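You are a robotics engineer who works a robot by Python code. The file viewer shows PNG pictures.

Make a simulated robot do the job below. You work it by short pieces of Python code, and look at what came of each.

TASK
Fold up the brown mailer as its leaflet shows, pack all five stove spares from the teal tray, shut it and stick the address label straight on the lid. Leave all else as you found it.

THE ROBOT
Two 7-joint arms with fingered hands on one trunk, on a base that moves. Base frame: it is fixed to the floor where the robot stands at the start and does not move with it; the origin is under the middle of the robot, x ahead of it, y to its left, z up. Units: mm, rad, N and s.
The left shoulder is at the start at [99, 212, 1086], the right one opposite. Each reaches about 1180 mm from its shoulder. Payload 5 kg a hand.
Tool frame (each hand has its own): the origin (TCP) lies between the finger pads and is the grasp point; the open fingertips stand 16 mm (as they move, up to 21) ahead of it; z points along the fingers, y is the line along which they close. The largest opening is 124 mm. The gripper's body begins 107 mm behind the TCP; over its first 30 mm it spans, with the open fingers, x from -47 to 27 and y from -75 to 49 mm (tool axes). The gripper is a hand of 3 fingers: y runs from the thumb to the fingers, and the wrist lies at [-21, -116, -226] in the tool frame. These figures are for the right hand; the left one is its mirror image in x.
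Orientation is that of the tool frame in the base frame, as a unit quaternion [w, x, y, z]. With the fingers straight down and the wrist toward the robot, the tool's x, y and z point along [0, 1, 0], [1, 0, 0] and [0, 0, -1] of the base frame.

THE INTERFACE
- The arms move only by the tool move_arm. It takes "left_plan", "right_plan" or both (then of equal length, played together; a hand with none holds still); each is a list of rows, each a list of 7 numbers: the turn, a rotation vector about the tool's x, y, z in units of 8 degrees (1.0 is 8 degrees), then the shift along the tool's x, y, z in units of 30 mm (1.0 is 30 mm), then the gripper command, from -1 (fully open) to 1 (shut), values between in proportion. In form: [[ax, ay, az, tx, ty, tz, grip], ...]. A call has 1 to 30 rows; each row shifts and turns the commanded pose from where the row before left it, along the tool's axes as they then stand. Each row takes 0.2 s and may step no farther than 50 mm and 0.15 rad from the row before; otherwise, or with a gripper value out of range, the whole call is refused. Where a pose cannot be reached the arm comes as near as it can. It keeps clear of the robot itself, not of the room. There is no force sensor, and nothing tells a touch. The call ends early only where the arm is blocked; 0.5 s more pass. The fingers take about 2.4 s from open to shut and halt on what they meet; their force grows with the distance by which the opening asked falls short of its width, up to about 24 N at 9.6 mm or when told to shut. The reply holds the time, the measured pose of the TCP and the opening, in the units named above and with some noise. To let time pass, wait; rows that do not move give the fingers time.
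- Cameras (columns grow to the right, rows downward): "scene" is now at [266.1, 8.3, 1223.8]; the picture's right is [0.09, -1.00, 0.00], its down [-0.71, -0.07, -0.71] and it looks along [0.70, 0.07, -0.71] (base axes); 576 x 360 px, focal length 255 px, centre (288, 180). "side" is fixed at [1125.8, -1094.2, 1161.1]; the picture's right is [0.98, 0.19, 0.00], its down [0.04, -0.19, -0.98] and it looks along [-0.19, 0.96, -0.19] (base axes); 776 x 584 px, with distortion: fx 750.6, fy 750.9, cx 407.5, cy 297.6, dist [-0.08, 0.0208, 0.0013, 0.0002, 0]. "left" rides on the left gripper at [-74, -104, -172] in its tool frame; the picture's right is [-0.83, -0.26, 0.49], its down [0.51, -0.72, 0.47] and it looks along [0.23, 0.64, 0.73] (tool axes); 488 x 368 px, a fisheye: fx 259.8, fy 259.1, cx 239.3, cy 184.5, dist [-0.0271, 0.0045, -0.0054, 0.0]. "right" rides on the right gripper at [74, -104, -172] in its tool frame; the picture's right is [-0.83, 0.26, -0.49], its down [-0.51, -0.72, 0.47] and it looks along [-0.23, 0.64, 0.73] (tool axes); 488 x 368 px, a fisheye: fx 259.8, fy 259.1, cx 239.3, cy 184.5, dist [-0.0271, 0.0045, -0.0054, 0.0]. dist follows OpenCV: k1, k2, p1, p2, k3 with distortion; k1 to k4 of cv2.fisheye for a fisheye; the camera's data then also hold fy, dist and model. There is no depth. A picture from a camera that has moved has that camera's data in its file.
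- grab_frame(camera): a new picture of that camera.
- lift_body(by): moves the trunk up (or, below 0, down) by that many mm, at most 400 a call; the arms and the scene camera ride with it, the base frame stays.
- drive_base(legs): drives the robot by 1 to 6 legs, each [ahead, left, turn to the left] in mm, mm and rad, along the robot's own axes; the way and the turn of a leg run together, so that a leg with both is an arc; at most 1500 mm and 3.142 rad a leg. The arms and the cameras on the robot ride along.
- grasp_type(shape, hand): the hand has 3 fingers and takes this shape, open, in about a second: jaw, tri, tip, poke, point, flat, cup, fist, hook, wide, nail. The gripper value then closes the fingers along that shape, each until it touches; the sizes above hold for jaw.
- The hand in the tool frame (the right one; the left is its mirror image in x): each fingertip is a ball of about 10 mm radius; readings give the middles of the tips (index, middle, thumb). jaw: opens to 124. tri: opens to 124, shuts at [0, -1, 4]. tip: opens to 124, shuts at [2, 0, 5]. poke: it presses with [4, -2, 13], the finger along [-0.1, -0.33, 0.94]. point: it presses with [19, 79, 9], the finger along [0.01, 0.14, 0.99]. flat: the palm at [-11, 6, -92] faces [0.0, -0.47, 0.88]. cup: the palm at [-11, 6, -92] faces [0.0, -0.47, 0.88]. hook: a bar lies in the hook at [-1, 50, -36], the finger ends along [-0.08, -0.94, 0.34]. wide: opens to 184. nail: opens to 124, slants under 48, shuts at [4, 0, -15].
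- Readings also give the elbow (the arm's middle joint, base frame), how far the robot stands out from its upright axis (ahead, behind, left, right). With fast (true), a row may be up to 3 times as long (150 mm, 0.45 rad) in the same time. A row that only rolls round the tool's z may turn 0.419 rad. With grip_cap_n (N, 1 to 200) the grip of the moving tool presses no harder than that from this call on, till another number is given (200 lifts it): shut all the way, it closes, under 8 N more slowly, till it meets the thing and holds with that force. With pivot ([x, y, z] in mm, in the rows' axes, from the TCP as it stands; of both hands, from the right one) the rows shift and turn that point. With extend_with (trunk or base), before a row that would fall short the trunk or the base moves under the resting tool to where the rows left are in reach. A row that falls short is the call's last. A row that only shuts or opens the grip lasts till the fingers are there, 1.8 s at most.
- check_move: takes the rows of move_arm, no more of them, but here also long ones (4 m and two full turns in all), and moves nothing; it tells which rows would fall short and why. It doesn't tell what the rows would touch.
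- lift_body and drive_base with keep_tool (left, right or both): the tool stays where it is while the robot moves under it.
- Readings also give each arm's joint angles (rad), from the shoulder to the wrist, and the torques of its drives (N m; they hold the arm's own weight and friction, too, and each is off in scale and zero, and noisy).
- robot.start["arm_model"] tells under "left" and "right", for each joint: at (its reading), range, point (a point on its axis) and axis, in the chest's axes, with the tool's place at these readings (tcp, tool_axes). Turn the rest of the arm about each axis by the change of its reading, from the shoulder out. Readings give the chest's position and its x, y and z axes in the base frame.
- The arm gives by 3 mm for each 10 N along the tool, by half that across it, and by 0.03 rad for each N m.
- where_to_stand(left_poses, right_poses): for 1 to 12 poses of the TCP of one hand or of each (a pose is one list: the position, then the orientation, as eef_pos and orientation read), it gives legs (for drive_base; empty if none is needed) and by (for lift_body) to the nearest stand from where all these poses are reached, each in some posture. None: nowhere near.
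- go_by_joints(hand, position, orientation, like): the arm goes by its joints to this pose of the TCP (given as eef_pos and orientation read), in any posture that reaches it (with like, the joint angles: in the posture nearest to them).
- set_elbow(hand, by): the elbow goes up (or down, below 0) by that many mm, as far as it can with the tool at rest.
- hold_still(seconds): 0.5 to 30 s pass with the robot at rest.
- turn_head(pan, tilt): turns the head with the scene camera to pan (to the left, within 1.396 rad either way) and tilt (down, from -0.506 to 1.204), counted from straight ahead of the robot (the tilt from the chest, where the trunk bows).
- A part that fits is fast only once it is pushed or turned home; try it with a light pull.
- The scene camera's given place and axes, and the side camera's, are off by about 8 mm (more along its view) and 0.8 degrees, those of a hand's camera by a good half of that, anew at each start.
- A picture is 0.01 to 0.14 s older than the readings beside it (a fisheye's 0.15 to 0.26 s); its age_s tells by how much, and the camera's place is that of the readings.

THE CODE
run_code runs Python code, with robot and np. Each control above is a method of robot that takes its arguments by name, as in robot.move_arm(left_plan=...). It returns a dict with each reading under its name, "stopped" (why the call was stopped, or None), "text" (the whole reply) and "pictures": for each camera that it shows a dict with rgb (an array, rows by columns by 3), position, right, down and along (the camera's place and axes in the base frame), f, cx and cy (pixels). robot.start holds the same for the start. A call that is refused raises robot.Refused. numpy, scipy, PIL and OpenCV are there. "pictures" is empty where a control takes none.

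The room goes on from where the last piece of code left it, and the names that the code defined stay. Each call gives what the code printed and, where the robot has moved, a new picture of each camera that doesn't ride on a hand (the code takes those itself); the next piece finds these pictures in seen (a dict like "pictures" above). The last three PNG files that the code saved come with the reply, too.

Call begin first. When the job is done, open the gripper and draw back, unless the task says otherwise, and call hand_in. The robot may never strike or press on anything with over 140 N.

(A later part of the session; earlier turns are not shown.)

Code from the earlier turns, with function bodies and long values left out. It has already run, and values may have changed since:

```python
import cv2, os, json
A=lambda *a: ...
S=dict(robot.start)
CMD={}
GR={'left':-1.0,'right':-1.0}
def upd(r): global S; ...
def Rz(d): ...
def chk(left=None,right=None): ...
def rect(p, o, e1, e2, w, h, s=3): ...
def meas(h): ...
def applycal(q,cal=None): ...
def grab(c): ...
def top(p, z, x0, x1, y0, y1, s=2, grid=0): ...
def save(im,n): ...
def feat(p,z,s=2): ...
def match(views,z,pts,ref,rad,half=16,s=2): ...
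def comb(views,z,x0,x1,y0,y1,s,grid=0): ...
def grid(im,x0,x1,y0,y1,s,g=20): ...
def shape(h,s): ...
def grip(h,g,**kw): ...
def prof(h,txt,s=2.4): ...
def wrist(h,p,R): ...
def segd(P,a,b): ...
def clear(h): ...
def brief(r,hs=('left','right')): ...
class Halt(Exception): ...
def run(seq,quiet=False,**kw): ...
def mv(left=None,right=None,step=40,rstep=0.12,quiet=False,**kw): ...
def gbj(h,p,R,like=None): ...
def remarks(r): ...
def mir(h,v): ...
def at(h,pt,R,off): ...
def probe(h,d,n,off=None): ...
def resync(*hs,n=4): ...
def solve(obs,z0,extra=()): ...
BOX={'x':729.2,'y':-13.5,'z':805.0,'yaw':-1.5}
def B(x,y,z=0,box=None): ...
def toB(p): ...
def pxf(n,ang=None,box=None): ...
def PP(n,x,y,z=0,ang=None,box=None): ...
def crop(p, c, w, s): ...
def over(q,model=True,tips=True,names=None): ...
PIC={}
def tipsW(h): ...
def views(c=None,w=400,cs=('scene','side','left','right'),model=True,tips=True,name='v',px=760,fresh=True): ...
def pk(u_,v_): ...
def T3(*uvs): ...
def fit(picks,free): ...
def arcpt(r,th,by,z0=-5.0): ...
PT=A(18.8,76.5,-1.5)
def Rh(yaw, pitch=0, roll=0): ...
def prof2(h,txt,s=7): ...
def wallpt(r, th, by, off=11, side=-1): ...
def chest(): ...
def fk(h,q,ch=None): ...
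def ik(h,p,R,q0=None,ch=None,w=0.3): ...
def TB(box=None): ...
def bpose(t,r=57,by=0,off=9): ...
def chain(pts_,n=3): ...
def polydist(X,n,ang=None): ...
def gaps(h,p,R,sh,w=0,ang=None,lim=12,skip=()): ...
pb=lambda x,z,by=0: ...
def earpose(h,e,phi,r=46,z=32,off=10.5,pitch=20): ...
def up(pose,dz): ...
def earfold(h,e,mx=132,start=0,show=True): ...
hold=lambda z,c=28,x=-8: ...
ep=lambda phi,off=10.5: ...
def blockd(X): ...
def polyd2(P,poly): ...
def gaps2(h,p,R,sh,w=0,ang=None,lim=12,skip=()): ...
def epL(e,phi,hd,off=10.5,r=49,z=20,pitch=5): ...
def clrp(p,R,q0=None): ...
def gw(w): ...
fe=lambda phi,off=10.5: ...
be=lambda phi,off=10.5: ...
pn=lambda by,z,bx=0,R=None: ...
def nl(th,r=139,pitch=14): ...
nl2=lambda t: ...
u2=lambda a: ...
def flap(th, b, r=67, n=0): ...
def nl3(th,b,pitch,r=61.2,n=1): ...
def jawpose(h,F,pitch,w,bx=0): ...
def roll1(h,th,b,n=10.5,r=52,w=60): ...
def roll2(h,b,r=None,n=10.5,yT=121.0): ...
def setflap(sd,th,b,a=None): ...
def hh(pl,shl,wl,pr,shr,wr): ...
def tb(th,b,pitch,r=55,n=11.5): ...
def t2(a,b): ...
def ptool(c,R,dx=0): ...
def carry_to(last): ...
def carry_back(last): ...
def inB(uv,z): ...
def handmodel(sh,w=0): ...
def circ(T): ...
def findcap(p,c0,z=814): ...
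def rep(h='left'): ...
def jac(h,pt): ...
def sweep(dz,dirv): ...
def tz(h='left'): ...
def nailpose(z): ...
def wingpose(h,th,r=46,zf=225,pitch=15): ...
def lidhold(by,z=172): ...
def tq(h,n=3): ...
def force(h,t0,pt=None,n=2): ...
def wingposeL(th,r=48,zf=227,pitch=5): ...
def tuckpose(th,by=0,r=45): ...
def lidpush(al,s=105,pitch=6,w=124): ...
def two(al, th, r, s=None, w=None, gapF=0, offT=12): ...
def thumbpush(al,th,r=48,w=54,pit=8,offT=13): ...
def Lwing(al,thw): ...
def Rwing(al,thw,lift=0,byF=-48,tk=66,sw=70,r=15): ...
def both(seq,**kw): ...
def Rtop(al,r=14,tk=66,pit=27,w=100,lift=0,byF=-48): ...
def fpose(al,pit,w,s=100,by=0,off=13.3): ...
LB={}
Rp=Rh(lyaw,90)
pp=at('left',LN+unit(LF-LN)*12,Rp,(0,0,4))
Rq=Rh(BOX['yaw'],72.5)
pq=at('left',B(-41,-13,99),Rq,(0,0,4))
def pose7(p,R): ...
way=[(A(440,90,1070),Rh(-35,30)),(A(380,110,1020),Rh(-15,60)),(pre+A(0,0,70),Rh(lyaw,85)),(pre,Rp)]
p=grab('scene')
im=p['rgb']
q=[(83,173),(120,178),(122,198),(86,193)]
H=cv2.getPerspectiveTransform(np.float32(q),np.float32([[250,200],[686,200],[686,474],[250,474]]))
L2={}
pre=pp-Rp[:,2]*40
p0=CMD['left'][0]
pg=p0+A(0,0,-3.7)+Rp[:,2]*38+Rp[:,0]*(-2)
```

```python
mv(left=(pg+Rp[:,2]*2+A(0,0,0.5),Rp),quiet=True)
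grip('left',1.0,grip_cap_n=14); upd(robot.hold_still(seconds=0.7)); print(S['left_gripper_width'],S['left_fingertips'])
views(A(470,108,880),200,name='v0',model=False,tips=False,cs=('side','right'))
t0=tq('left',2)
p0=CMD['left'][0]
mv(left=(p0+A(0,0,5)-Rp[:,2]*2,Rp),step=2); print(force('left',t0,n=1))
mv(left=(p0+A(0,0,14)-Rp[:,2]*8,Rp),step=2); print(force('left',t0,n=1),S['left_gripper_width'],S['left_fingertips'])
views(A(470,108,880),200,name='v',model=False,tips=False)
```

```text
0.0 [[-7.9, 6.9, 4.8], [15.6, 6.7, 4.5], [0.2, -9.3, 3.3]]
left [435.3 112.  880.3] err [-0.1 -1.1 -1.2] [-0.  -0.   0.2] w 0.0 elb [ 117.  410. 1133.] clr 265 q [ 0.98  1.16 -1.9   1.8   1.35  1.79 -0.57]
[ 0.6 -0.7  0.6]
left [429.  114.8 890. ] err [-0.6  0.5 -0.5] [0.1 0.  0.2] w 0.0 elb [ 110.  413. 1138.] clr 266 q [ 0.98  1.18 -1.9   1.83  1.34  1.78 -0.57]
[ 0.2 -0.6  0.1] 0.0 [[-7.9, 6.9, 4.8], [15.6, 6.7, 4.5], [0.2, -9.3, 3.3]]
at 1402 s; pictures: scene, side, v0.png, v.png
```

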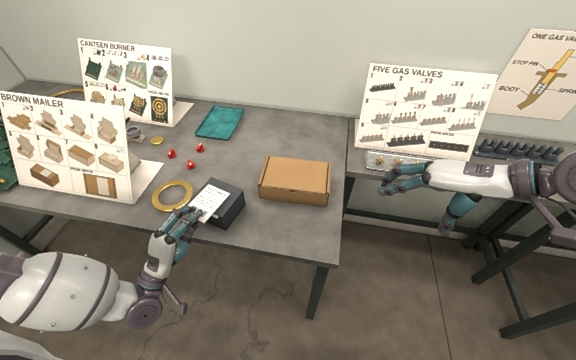

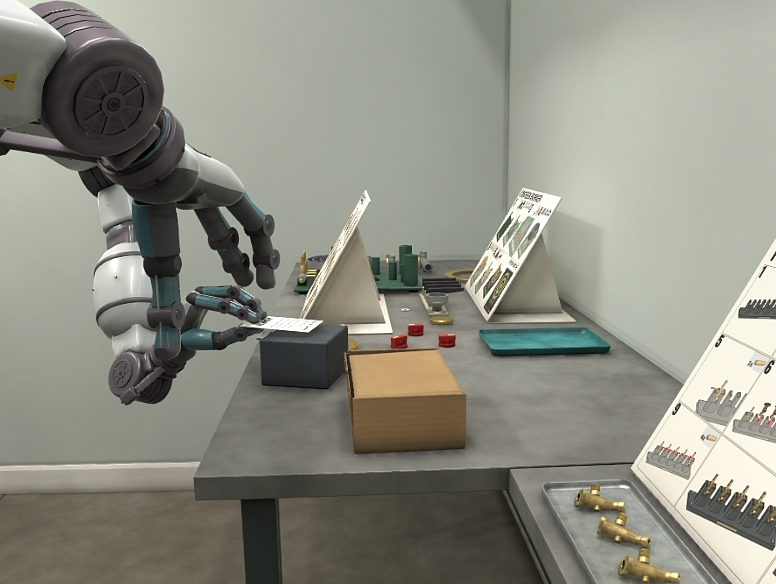

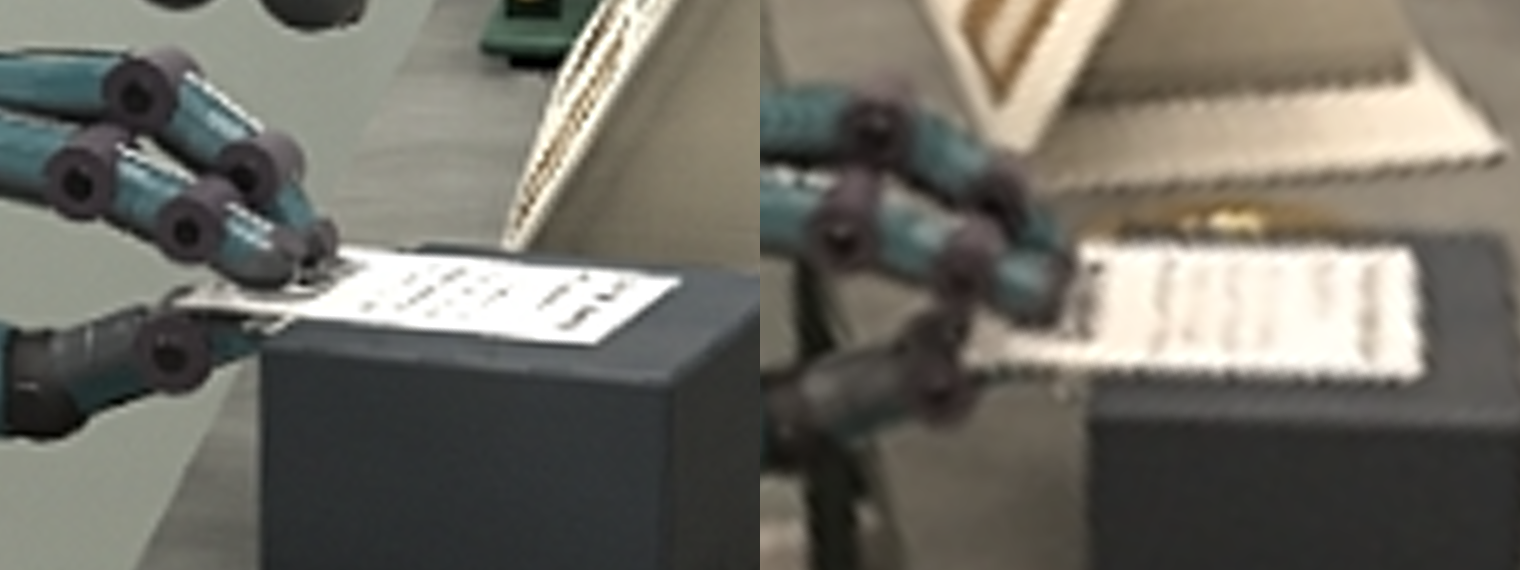

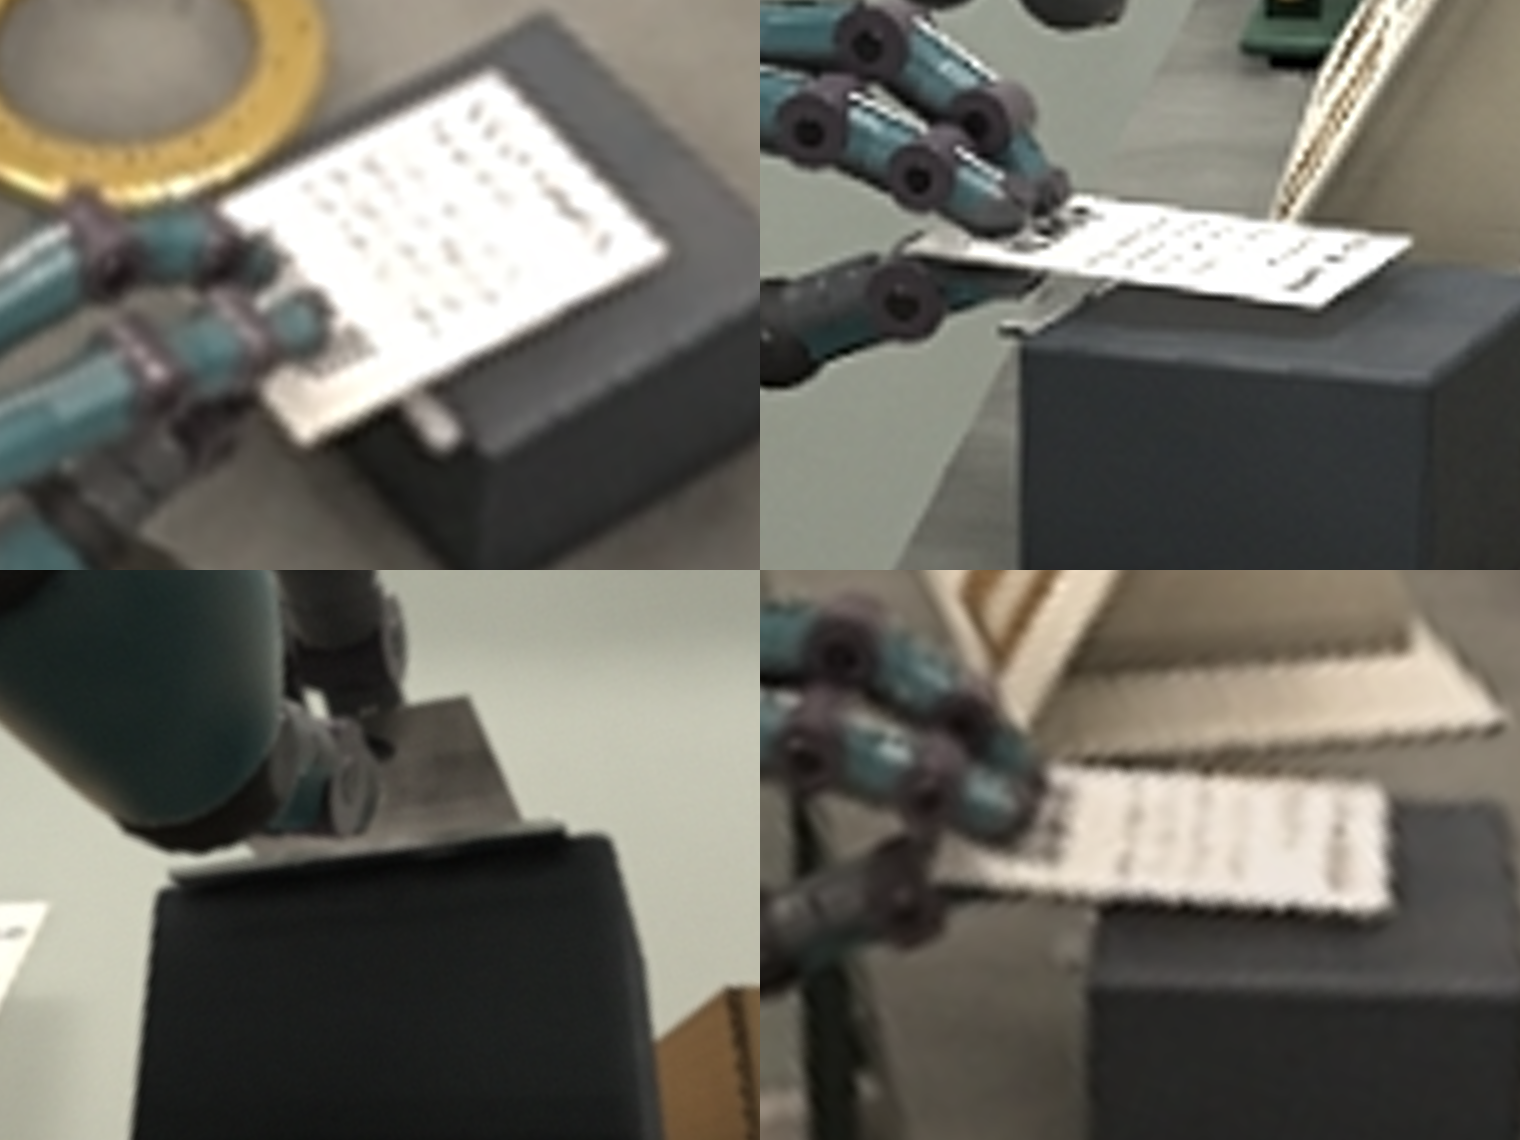

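```python
p0=CMD['left'][0]
way=[(p0+A(-10,0,80),Rp),(A(430,-20,985),Rh(-4,85)),(A(500,-125,975),Rh(BOX['yaw'],76)),(pq+A(0,0,40),Rq)]
r=chk(left=way)
mv(left=way,step=30,rstep=0.08); resync('left',n=2)
shape('right','point')
Rr_=Rh(BOX['yaw']+80,10); pr_=at('right',B(52,-16,84),Rr_,PT)
r=chk(right=[(pr_+A(0,-90,70),Rr_),(pr_+A(0,0,40),Rr_),(pr_,Rr_)])
mv(right=[(pr_+A(0,-110,80),Rr_)]); resync('right',n=2)
views(B(0,0,85),330,name='v',model=False,tips=False)
```

```text
every row is in reach
left fingertips at the last pose, as now bent (base frame): [[903.0, -191.0, 950.0], [896.0, -169.0, 950.0], [894.0, -186.0, 936.0]]
left [ 620.  -128.8  945.2] err [-1.3 -1.6 -0. ] [-0.4  0.1  0.1] w 0.0 elb [ 261.  274. 1043.] clr 312 q [ 1.12  0.73 -1.62  1.97  2.    1.57 -1.28]
resync left [-1.6 -1.6  0.1]
every row is in reach
right fingertips at the last pose, as now bent (base frame): [[987.0, -151.0, 892.0], [1034.0, -248.0, 935.0], [989.0, -198.0, 916.0]]
right [ 730.9 -304.3  953.6] err [-0.2  2.5 -0.6] [ 0.2 -0.  -0.2] w 0.1 elb [ 374. -705. 1203.] clr 257 q [ 1.6   0.66 -1.42  1.35  2.05 -0.98 -1.07]
resync right [-0.   2.8 -0.8]
at 1412 s; pictures: scene, side, v.png
```

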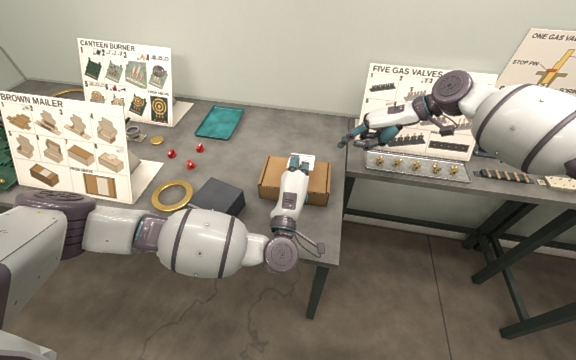

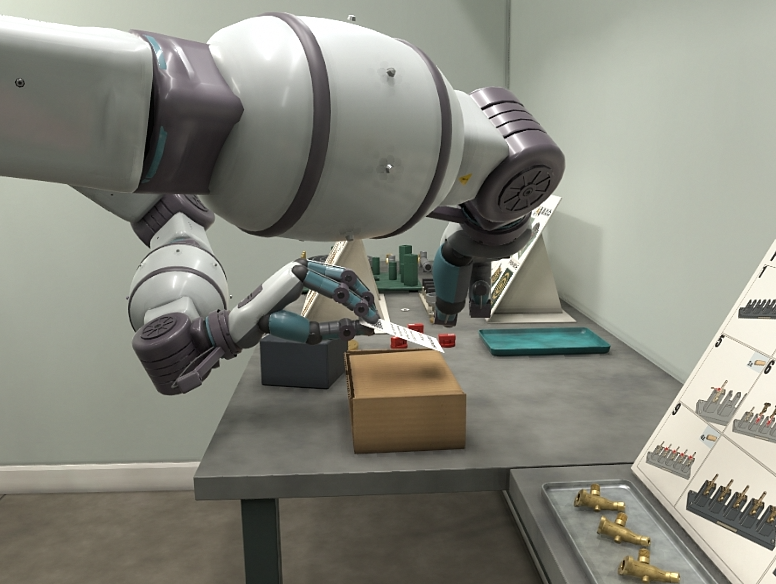

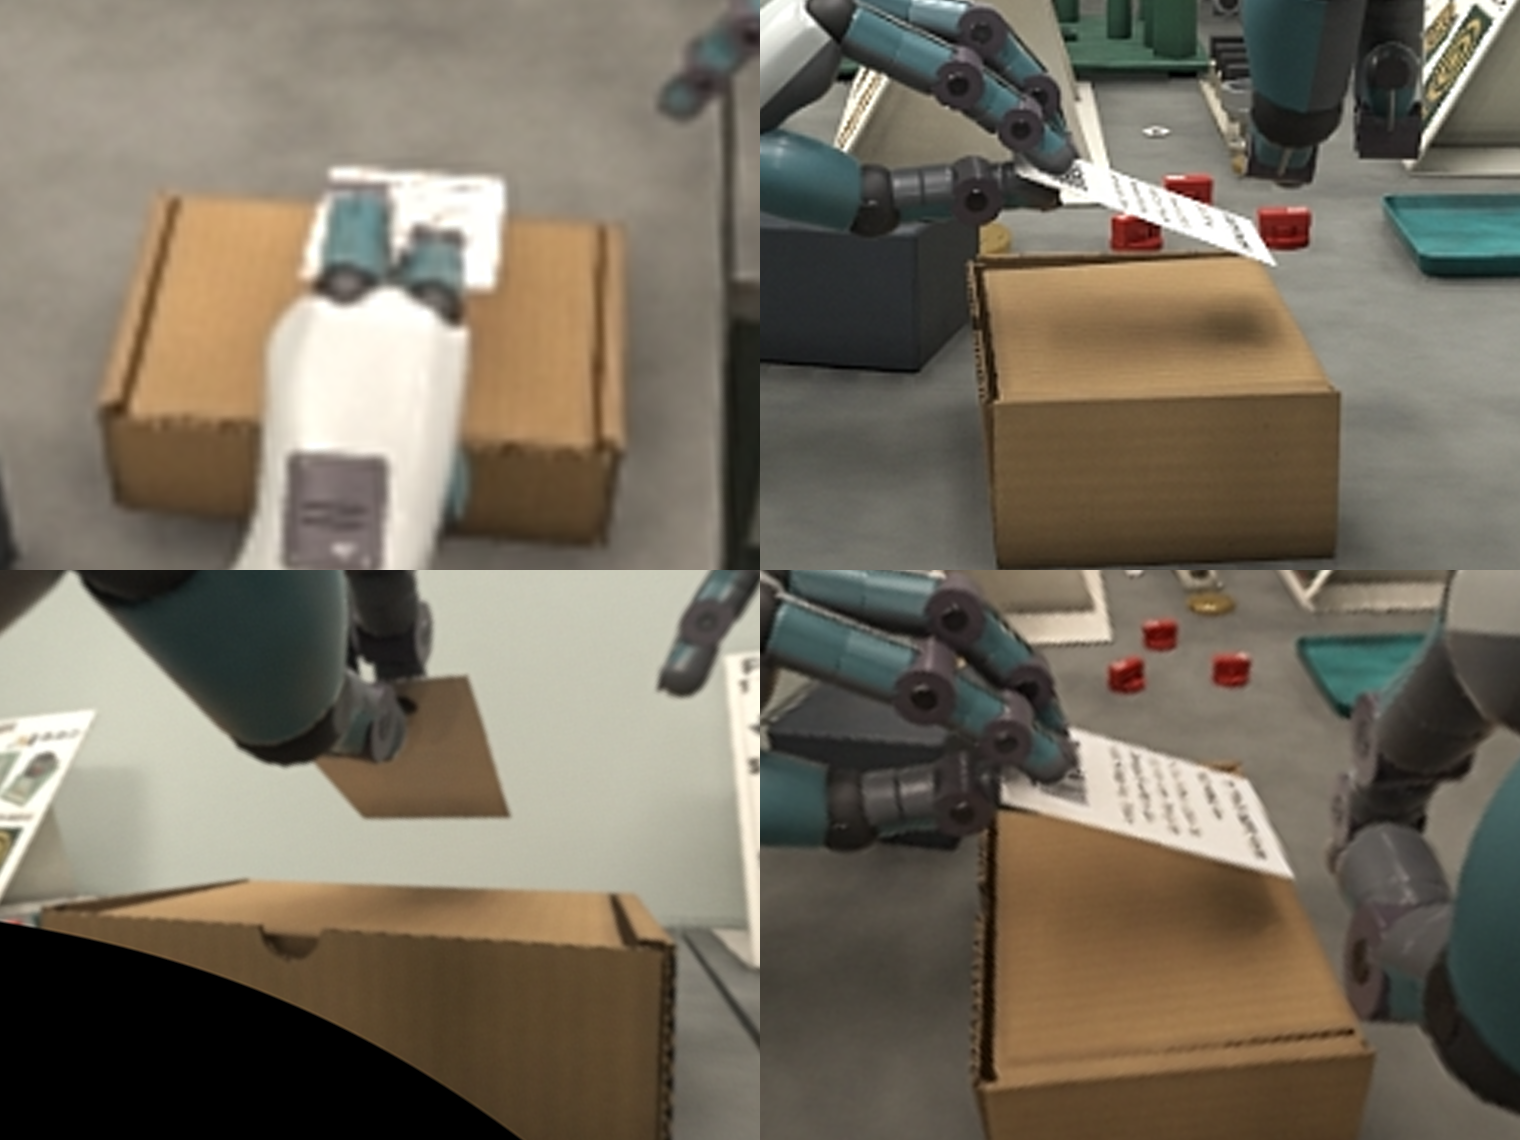

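```python
def tris(d):
    o={}
    for n,pts in d.items():
        X,e=T3(*pts); o[n]=X; print(n,X.round(1),toB(X).round(1),np.round(e,1))
    return o
P_=tris(dict(fR=[(506,178),(1277,266),(510,816),(1294,880)],fL=[(330,168),(1247,217),(362,818),(1248,784)],nR=[(497,290),(1017,171),(468,677)],
 bL=[(161,192),(1264,254),(245,880),(1240,763)],bR=[(627,226),(1340,392),(634,895),(1375,1045)],qR=[(625,452),(992,404),(673,942),(978,1087)],qL=[(100,404),(970,262),(43,910)]))
ang=lambda v: round(float(np.degrees(np.arctan2(v[1],v[0]))),1)
print('box yaw',ang(P_['bL']-P_['bR'])-90,ang(P_['qL']-P_['qR'])-90,ang(P_['bR']-P_['qR']),'label',ang(P_['fL']-P_['fR'])-90,ang(P_['fR']-P_['nR']))
v=P_['fR']-P_['nR']; print('tilt',np.degrees(np.arcsin(v[2]/np.linalg.norm(v))),np.linalg.norm(v),'roll',P_['fL'][2]-P_['fR'][2])
print([toB(t).round(1) for t in tipsW('left')],[toB(t).round(1) for t in tipsW('right')])
```

```text
fR [ 721.5 -154.8  908.9] [ 52.1 -50.4 103.9] [1.1 1.9 1.7 1.2]
fL [713.6 -77.2 908.7] [ 52.   27.5 103.7] [0.4 3.6 1.7 2.7]
nR [ 614.4 -164.3  950.7] [-55.4 -49.3 145.7] [1.7 2.6 2.2]
bL [724.5   8.4 870.6] [ 71.3 111.6  65.6] [1.7 1.8 1.3 0.3]
bR [ 743.1 -209.5  871.8] [  68.2 -107.1   66.8] [2.6 2.3 2.5 2.4]
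qR [ 606.1 -222.6  872.8] [ -69.5 -106.4   67.8] [1.1 1.1 1.4 0.3]
qL [585.5  -4.2 872.1] [-68.2 113.   67.1] [4.2 1.9 2.8]
box yaw 4.900000000000006 5.400000000000006 5.5 label 5.799999999999997 5.1
tilt -21.24453287720615 115.39850670553415 roll -0.20639390966096016
[array([-39.5, -23.7, 144.5]), array([-39.9,   1.2, 145.4]), array([-47. , -14.3, 130.9])] [array([  41.8, -120.7,  162.3]), array([  56.4, -222.2,  215.2]), array([  29.5, -165.2,  186.6])]
at 1412 s; pictures: none, as the robot has not moved
```

```python
ex=B(1,0,0)-B(0,0,0); ey=B(0,1,0)-B(0,0,0)
p0,R0=CMD['left']
mv(left=(p0+ex*7.4-ey*2+A(0,0,-30),R0),step=6)
mv(right=[(pr_+A(0,-50,55),Rr_)],quiet=True)
views(B(10,-10,75),280,name='v',model=False,tips=False)
```

```text
left [ 627.7 -127.6  915.7] err [0.4 2.4 0.4] [-0.  0.  0.] w 0.0 elb [ 260.  266. 1038.] clr 313 q [ 1.1   0.7  -1.64  1.89  1.98  1.56 -1.23]
at 1415 s; pictures: scene, side, v.png
```

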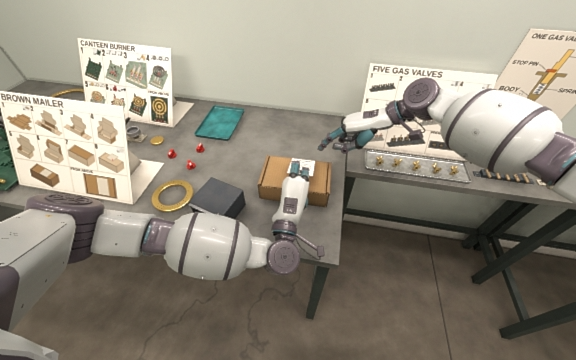

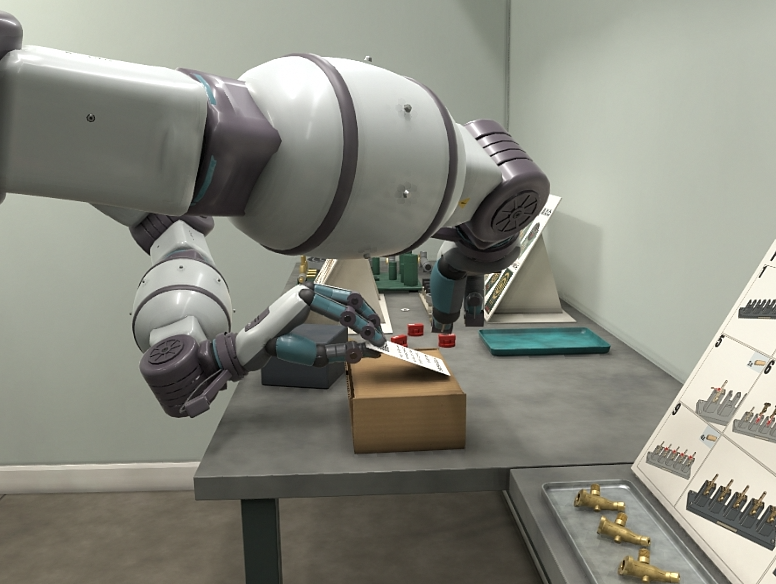

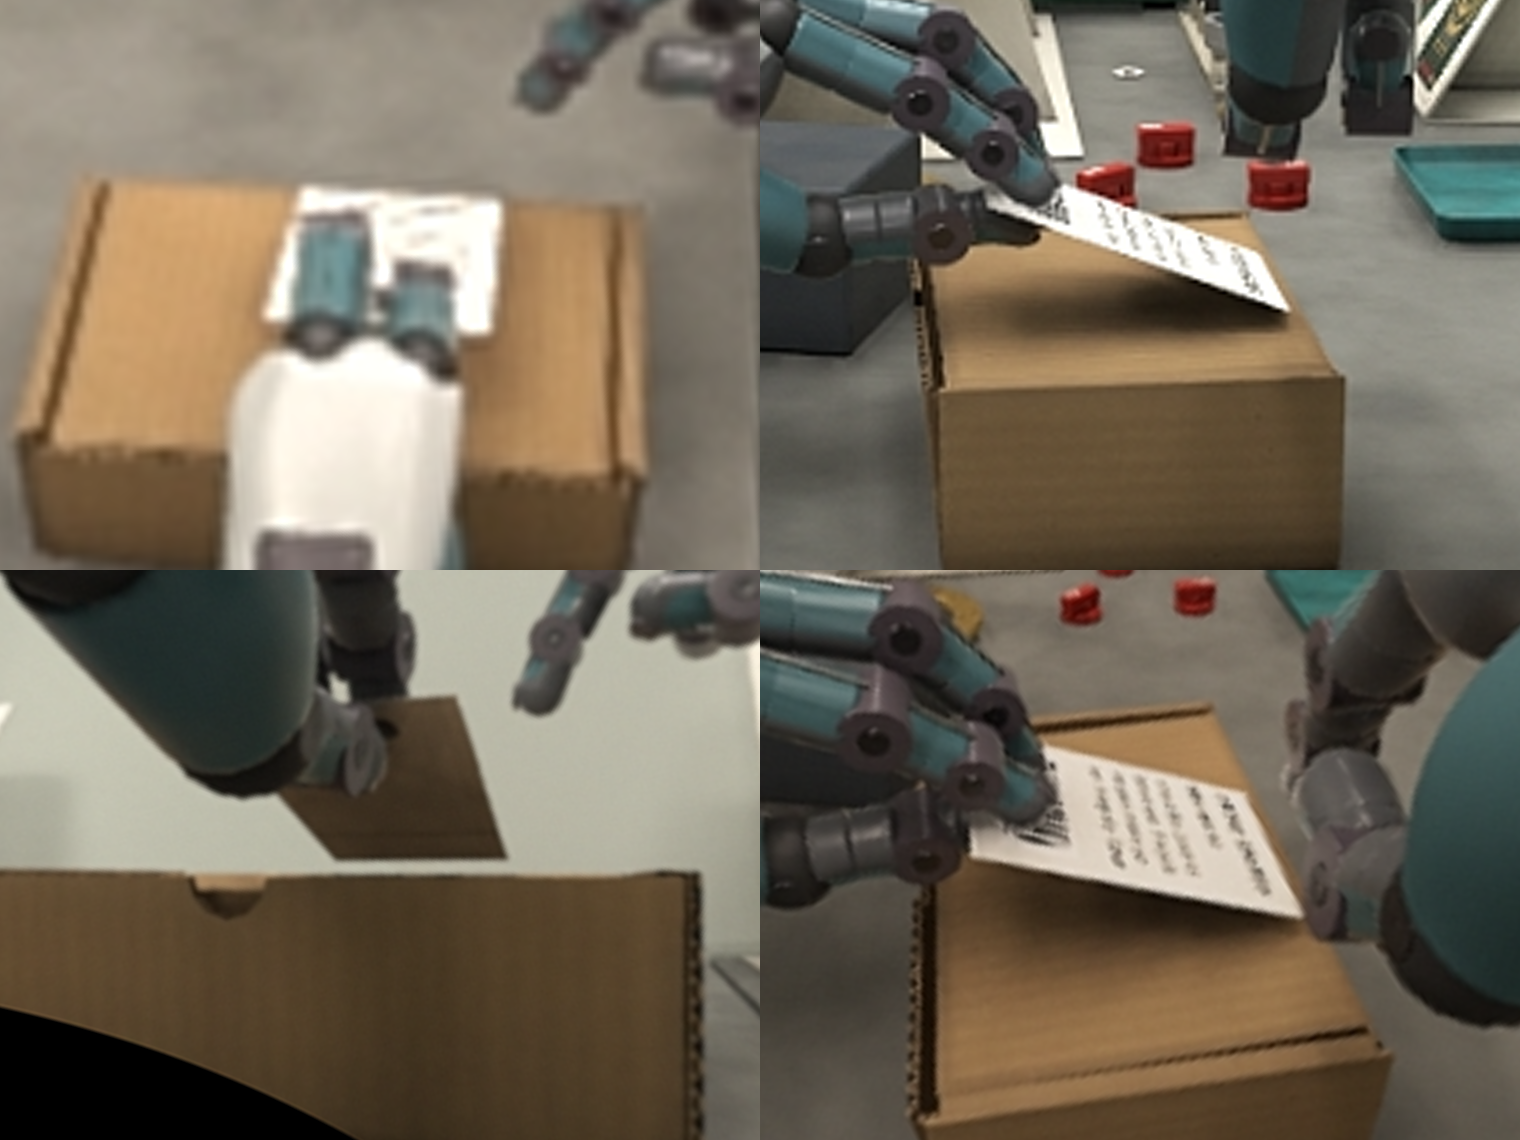

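```python
P_=tris(dict(fR=[(503,201),(1288,312),(507,858),(1302,917)],fL=[(300,187),(1256,254),(335,858),(1246,794)],nR=[(493,332),(984,199),(455,698),(966,855)],
 bL=[(84,178),(1248,212),(1213,704)],bR=[(644,207),(1344,376),(1392,1050)],qR=[(645,478),(938,392),(700,875),(918,1126)]))
print('box yaw',ang(P_['bL']-P_['bR'])-90,ang(P_['bR']-P_['qR']),'label',ang(P_['fL']-P_['fR'])-90,ang(P_['fR']-P_['nR']))
print([toB(t).round(1) for t in tipsW('left')],[toB(t).round(1) for t in tipsW('right')])
X,e=T3((541,90),(540,695)); print('R tip seen',toB(X).round(1),e)
```

```text
fR [ 727.3 -156.1  880. ] [ 57.8 -52.4  75. ] [1.3 0.8 1.6 0.7]
fL [721.3 -79.1 879.7] [59.5 24.8 74.7] [0.6 1.  1.7 2.3]
nR [ 620.5 -165.3  922.3] [-49.5 -50.9 117.3] [1.4 2.8 2.3 1.2]
bL [722.1   6.9 872.4] [ 68.8 110.4  67.4] [1.3 1.7 1. ]
bR [ 742.  -210.5  873.9] [  67.  -108.    68.9] [1.6 1.2 0.4]
qR [ 606.1 -223.2  873.5] [ -69.6 -107.1   68.5] [0.5 1.  0.9 1.3]
box yaw 5.200000000000003 5.3 label 4.5 4.9
[array([-31.7, -25.7, 114.3]), array([-32. ,  -0.8, 115.2]), array([-39.1, -16.4, 100.7])] [array([ 47.6, -64.7, 139.3]), array([  62.1, -166.1,  192.2]), array([  35.2, -109.2,  163.6])]
R tip seen [ 48.6 -65.1 139.8] [0.1, 0.1]
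at 1415 s; pictures: none, as the robot has not moved
```

```python
p0,R0=CMD['left']
piv=B(5,-14,90); Qz=Rz(0.4)
mv(left=(piv+Qz@(p0-piv)+A(0,0,-8.5),Qz@R0),step=2)
def rp(bx,by,z): return at('right',B(bx,by,z),Rr_,PT),Rr_
mv(right=[rp(54.5,-14,110),rp(54.5,-14,88)],step=10)
views(B(25,-14,75),200,name='v',model=False,tips=False,cs=('side','right'))
print([toB(t).round(1) for t in tipsW('left')],toB(tipsW('right')[0]).round(1))
```

```text
left [ 627.  -130.   907.9] err [-0.4  0.3  1.1] [0.5 0.1 0.3] w 0.0 elb [ 263.  260. 1030.] clr 309 q [ 1.09  0.69 -1.64  1.87  1.97  1.57 -1.23]
right [ 733.9 -197.3  880.2] err [ 0.5 -2.8  2. ] [ 0.1 -0.  -0.2] w 0.1 elb [ 409. -627. 1160.] clr 238 q [ 1.54  0.48 -1.46  1.24  1.98 -0.86 -1.04]
[array([-32.7, -25.2, 108. ]), array([-33.2,  -0.9, 108.2]), array([-40.1, -16.4,  93.5])] [ 55.2 -14.9  89.1]
at 1419 s; pictures: scene, side, v.png
```

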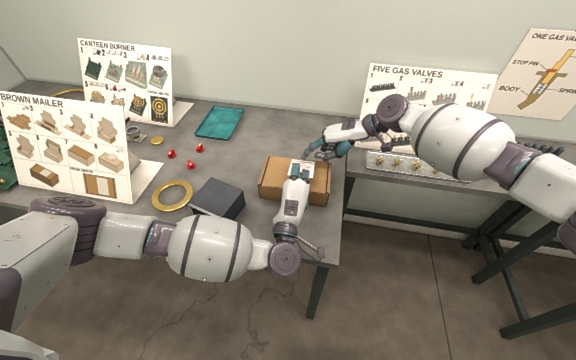

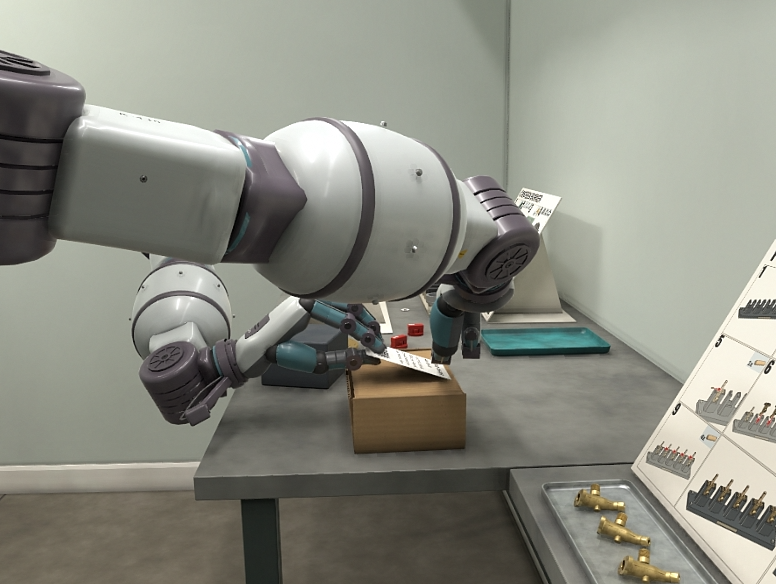

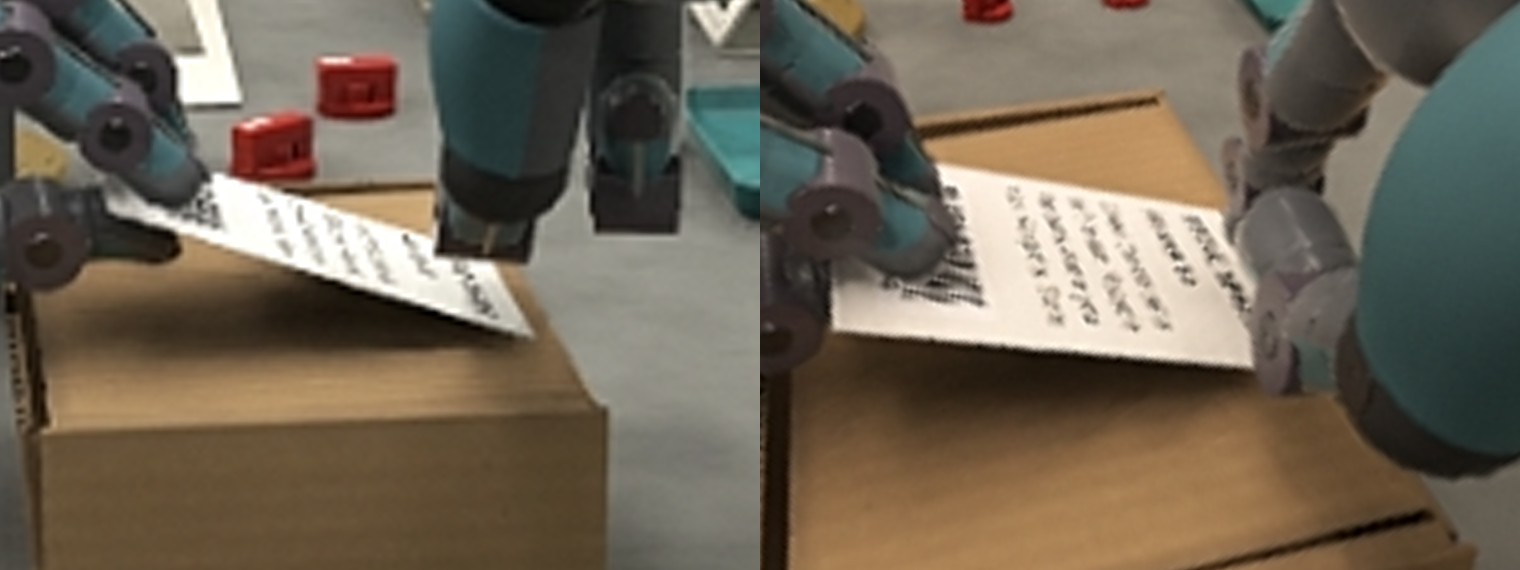

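```python
mv(left=(CMD['left'][0]+A(0,0,-1.5),None),quiet=True)
mv(right=rp(53,-14,85),quiet=True)
t0=tq('right',2)
for z in (82,80,78.5,77):
    mv(right=rp(53,-14,z),quiet=True); f=force('right',t0,tipsW('right')[0],n=2)
    print(z,f,(meas('right')[0]-CMD['right'][0]).round(1),toB(tipsW('right')[0]).round(1))
    if f[2]<-3.5: break
views(B(25,-14,75),200,name='v',model=False,tips=False)
```

```text
82 [-0.6 -1.   0.4] [ 1.1 -2.5  1.2] [ 54.3 -14.7  82.3]
80 [-0.8 -0.8  0.6] [ 0.3 -3.   1.6] [ 53.5 -15.1  80.7]
78.5 [-1.2 -1.2  0.5] [ 0.9 -3.   0.1] [ 54.1 -15.2  77.9]
77 [-1.7 -1.  -1.1] [ 0.7 -3.2  0.5] [ 53.7 -15.6  77.4]
at 1428 s; pictures: scene, side, v.png
```

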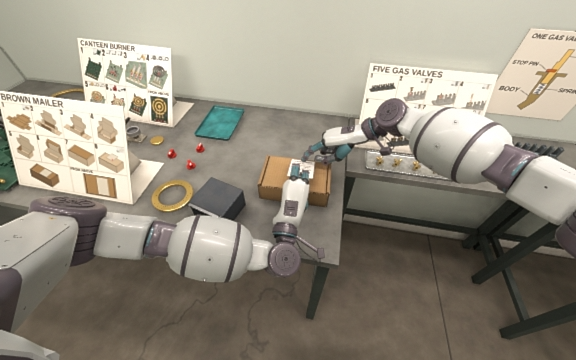

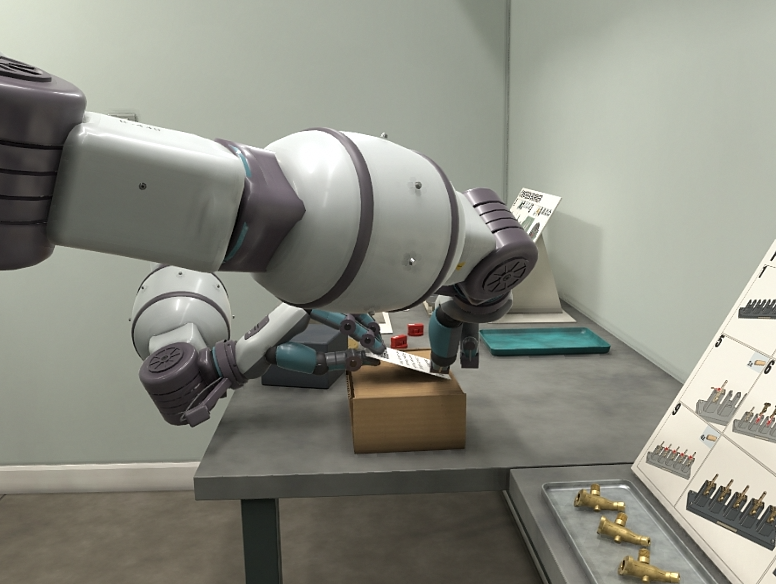

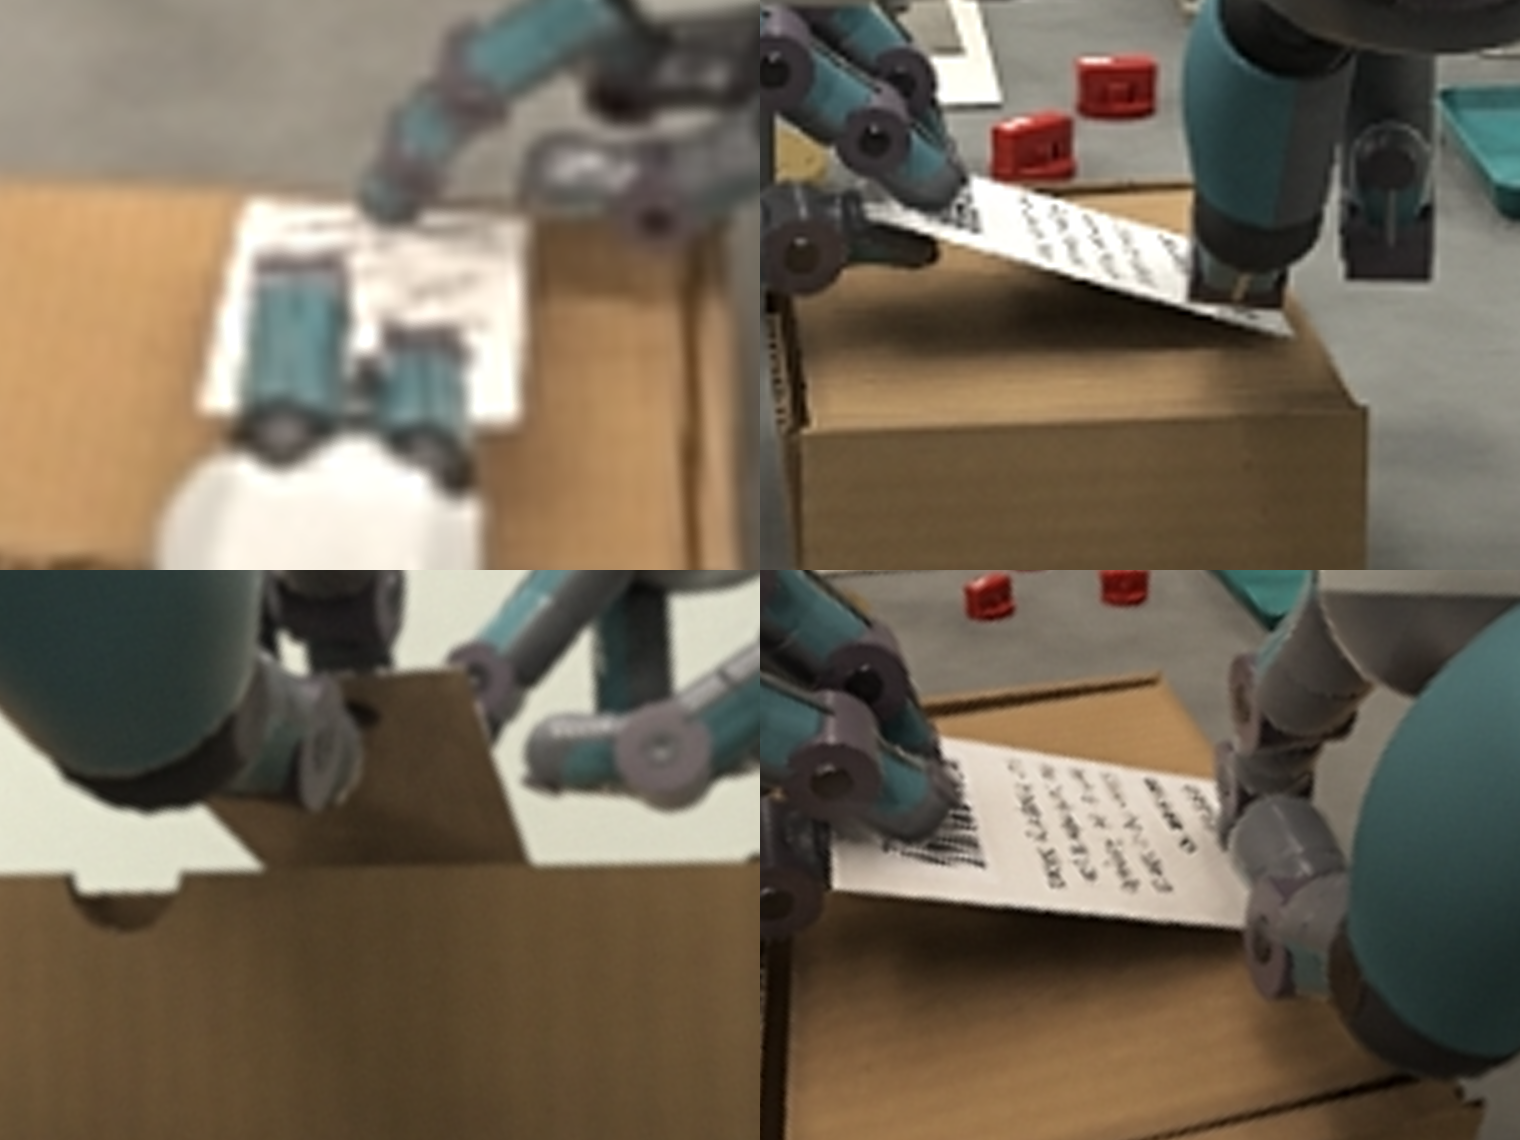

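```python
mv(right=rp(53,-14,75.3),quiet=True); print(force('right',t0,tipsW('right')[0],n=1))
grip('left',gw(8),grip_cap_n=200); upd(robot.hold_still(seconds=0.8)); print(S['left_gripper_width'],[toB(t).round(1) for t in tipsW('left')],force('right',t0,tipsW('right')[0],n=1))
views(B(10,-14,75),220,name='v0',model=False,tips=False,cs=('side','right'))
p0,R0=CMD['left']
mv(left=[(p0-ex*10,R0),(p0-ex*20,R0),(p0-ex*30,R0),(p0-ex*45,R0)],right=[rp(53,-14,74.8),rp(53,-14,74.3),rp(53,-14,73.6),rp(53,-14,73.3)],step=2.5)
print(force('right',t0,tipsW('right')[0],n=1))
views(B(10,-14,75),220,name='v',model=False,tips=False)
```

```text
[-1.8 -0.7 -3.5]
7.7 [array([-30.3, -27.5, 110.9]), array([-29.6,  -1.7, 112.7]), array([-40.1, -18.5,  86.1])] [-2.1 -1.2 -2.3]
left [ 582.7 -134.5  905.5] err [0.2 0.2 0.2] [0.5 0.2 0.2] w 8.2 elb [ 246.  263. 1021.] clr 317 q [ 1.06  0.7  -1.68  1.94  1.93  1.63 -1.26]
right [ 730.9 -198.4  866.2] err [-1.  -3.7  2.7] [0.5 0.  0.3] w 119.1 elb [ 406. -629. 1157.] clr 235 q [ 1.52  0.48 -1.47  1.23  2.   -0.85 -1.07]
[-1.   0.3 -2.9]
at 1436 s; pictures: scene, side, v0.png, v.png
```

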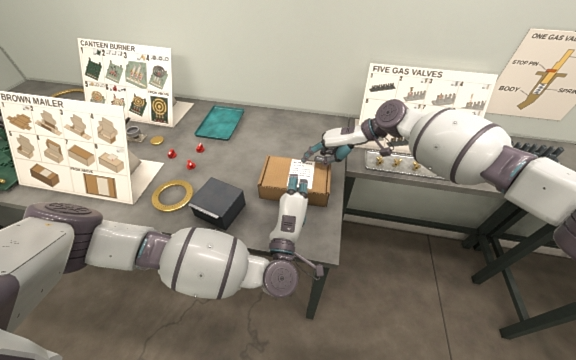

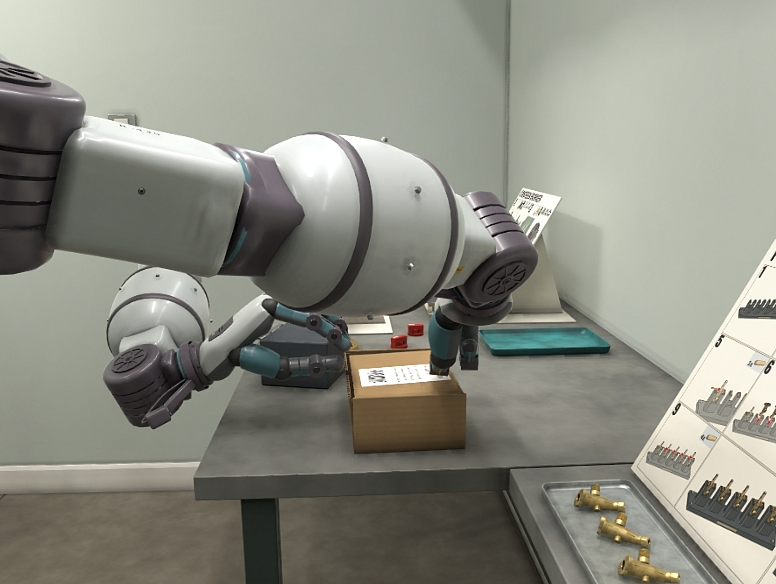

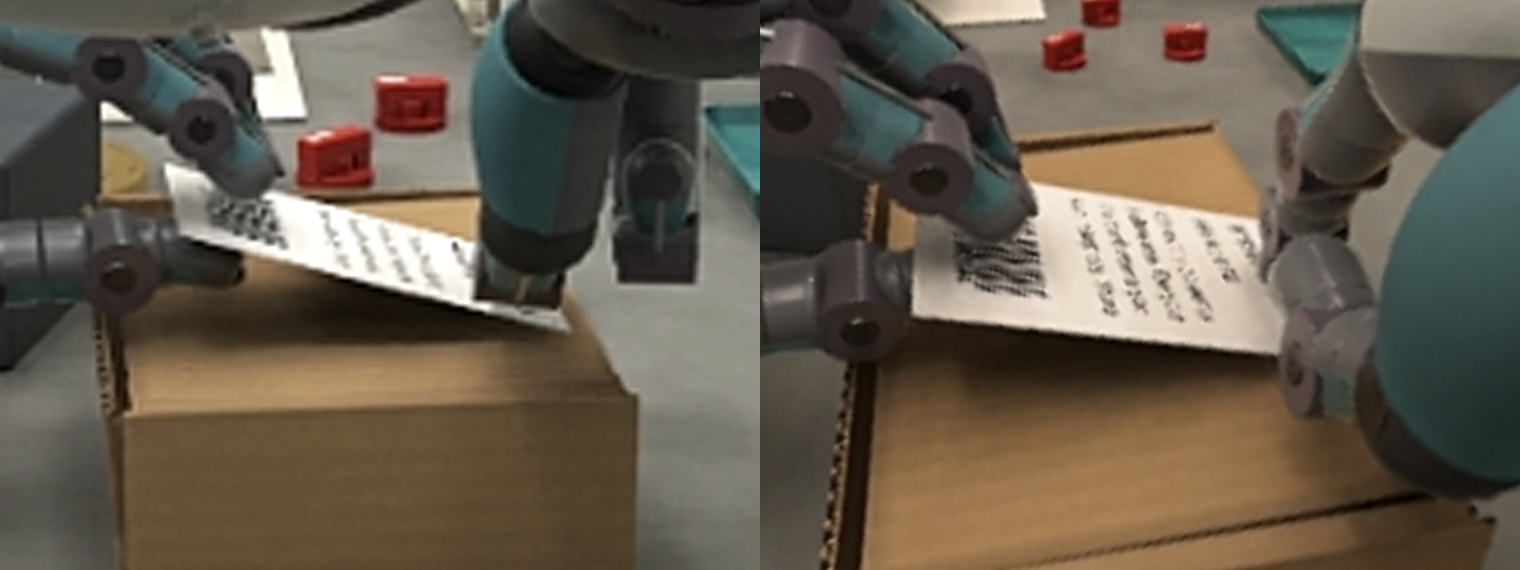

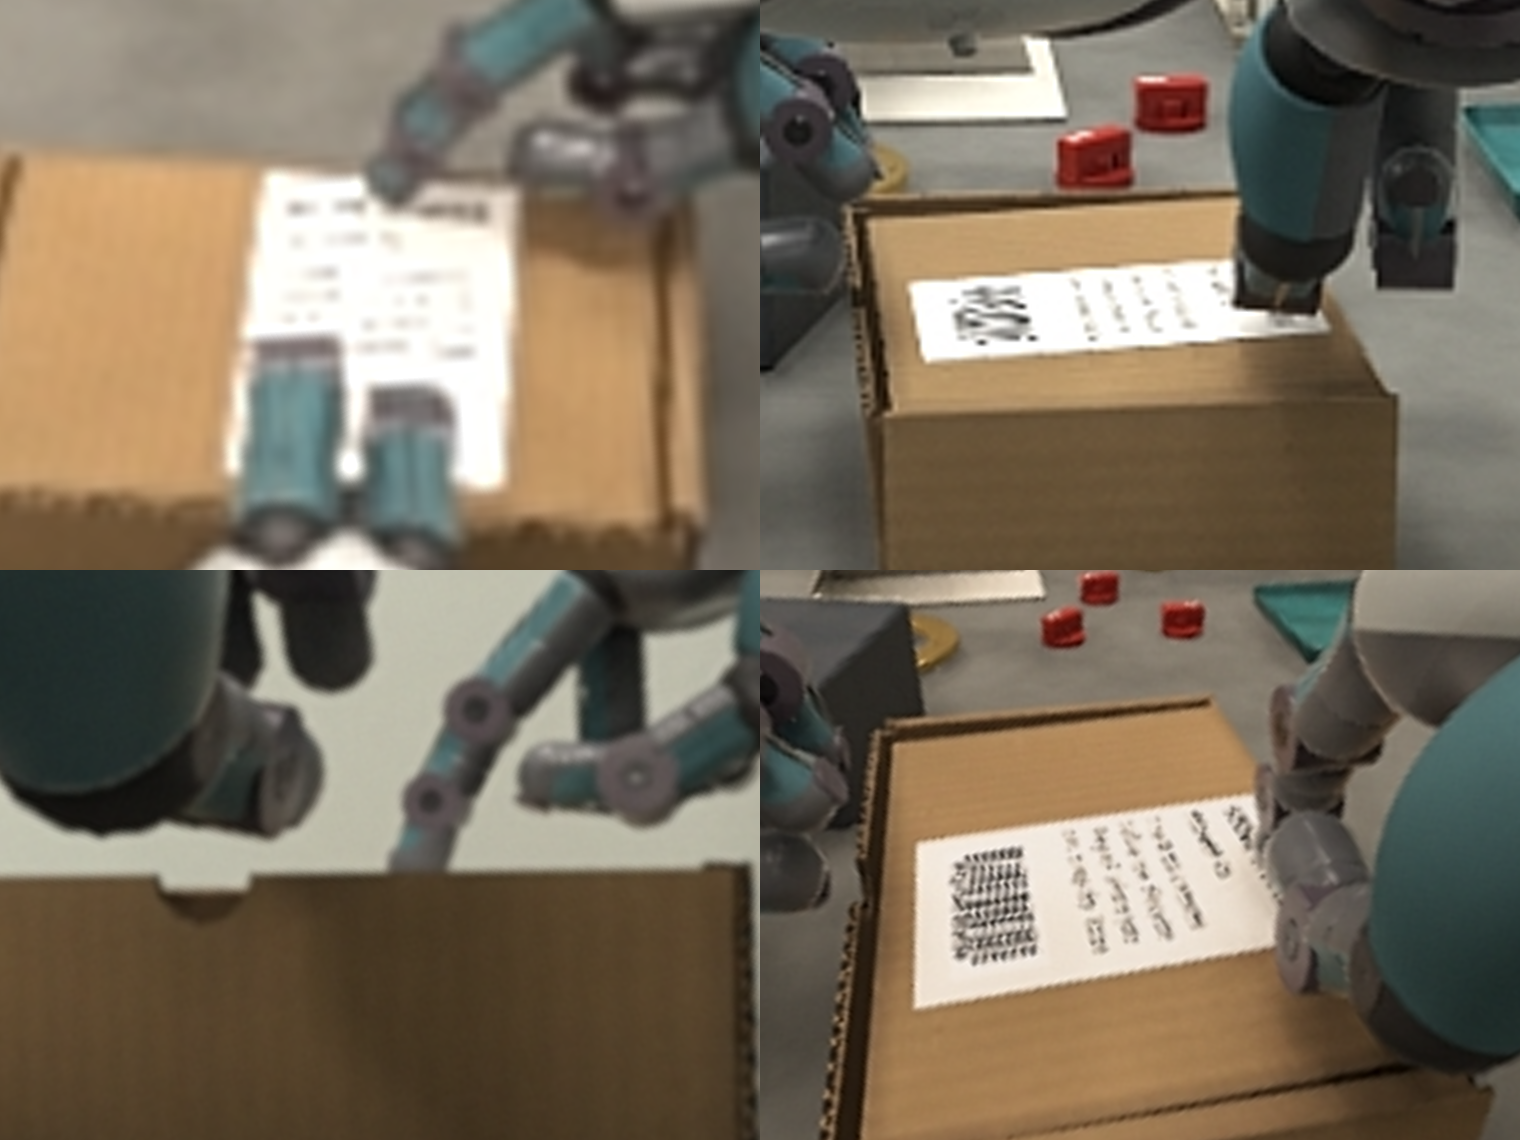

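```python
p0,R0=CMD['left']
mv(left=[(p0-ex*30+A(0,0,60),R0),(A(450,-20,1010),Rh(-5,65),-1.0)],quiet=True)
mv(right=rp(53,-14,95),step=5,quiet=True)
mv(right=[(B(40,-60,170),Rh(BOX['yaw']+70,0))],quiet=True); upd(robot.hold_still(seconds=0.5))
def lidview(c,z=65,s=4):
    p=grab(c); return rect(p,B(-90,125,z),-ey,ex,250,180,s)
im=lidview('right'); save(np.vstack([im,lidview('scene')]),'t')
def labelfit(im,s=4):
    g=im.astype(int); m=((g[...,2]>170)&(g[...,0]-g[...,2]<45)).astype(np.uint8); m=cv2.morphologyEx(m,cv2.MORPH_CLOSE,np.ones((25,25),np.uint8))
    cs,_=cv2.findContours(m,cv2.RETR_EXTERNAL,cv2.CHAIN_APPROX_NONE); (u,v),(a,b),t=cv2.minAreaRect(max(cs,key=cv2.contourArea))
    return round(90-v/s,1),round(125-u/s,1),round(a/s,1),round(b/s,1),round(t,2)
print(labelfit(im))
```

```text
(3.1, -14.0, 116.4, 76.6, 89.51)
at 1443 s; pictures: scene, side, t.png
```

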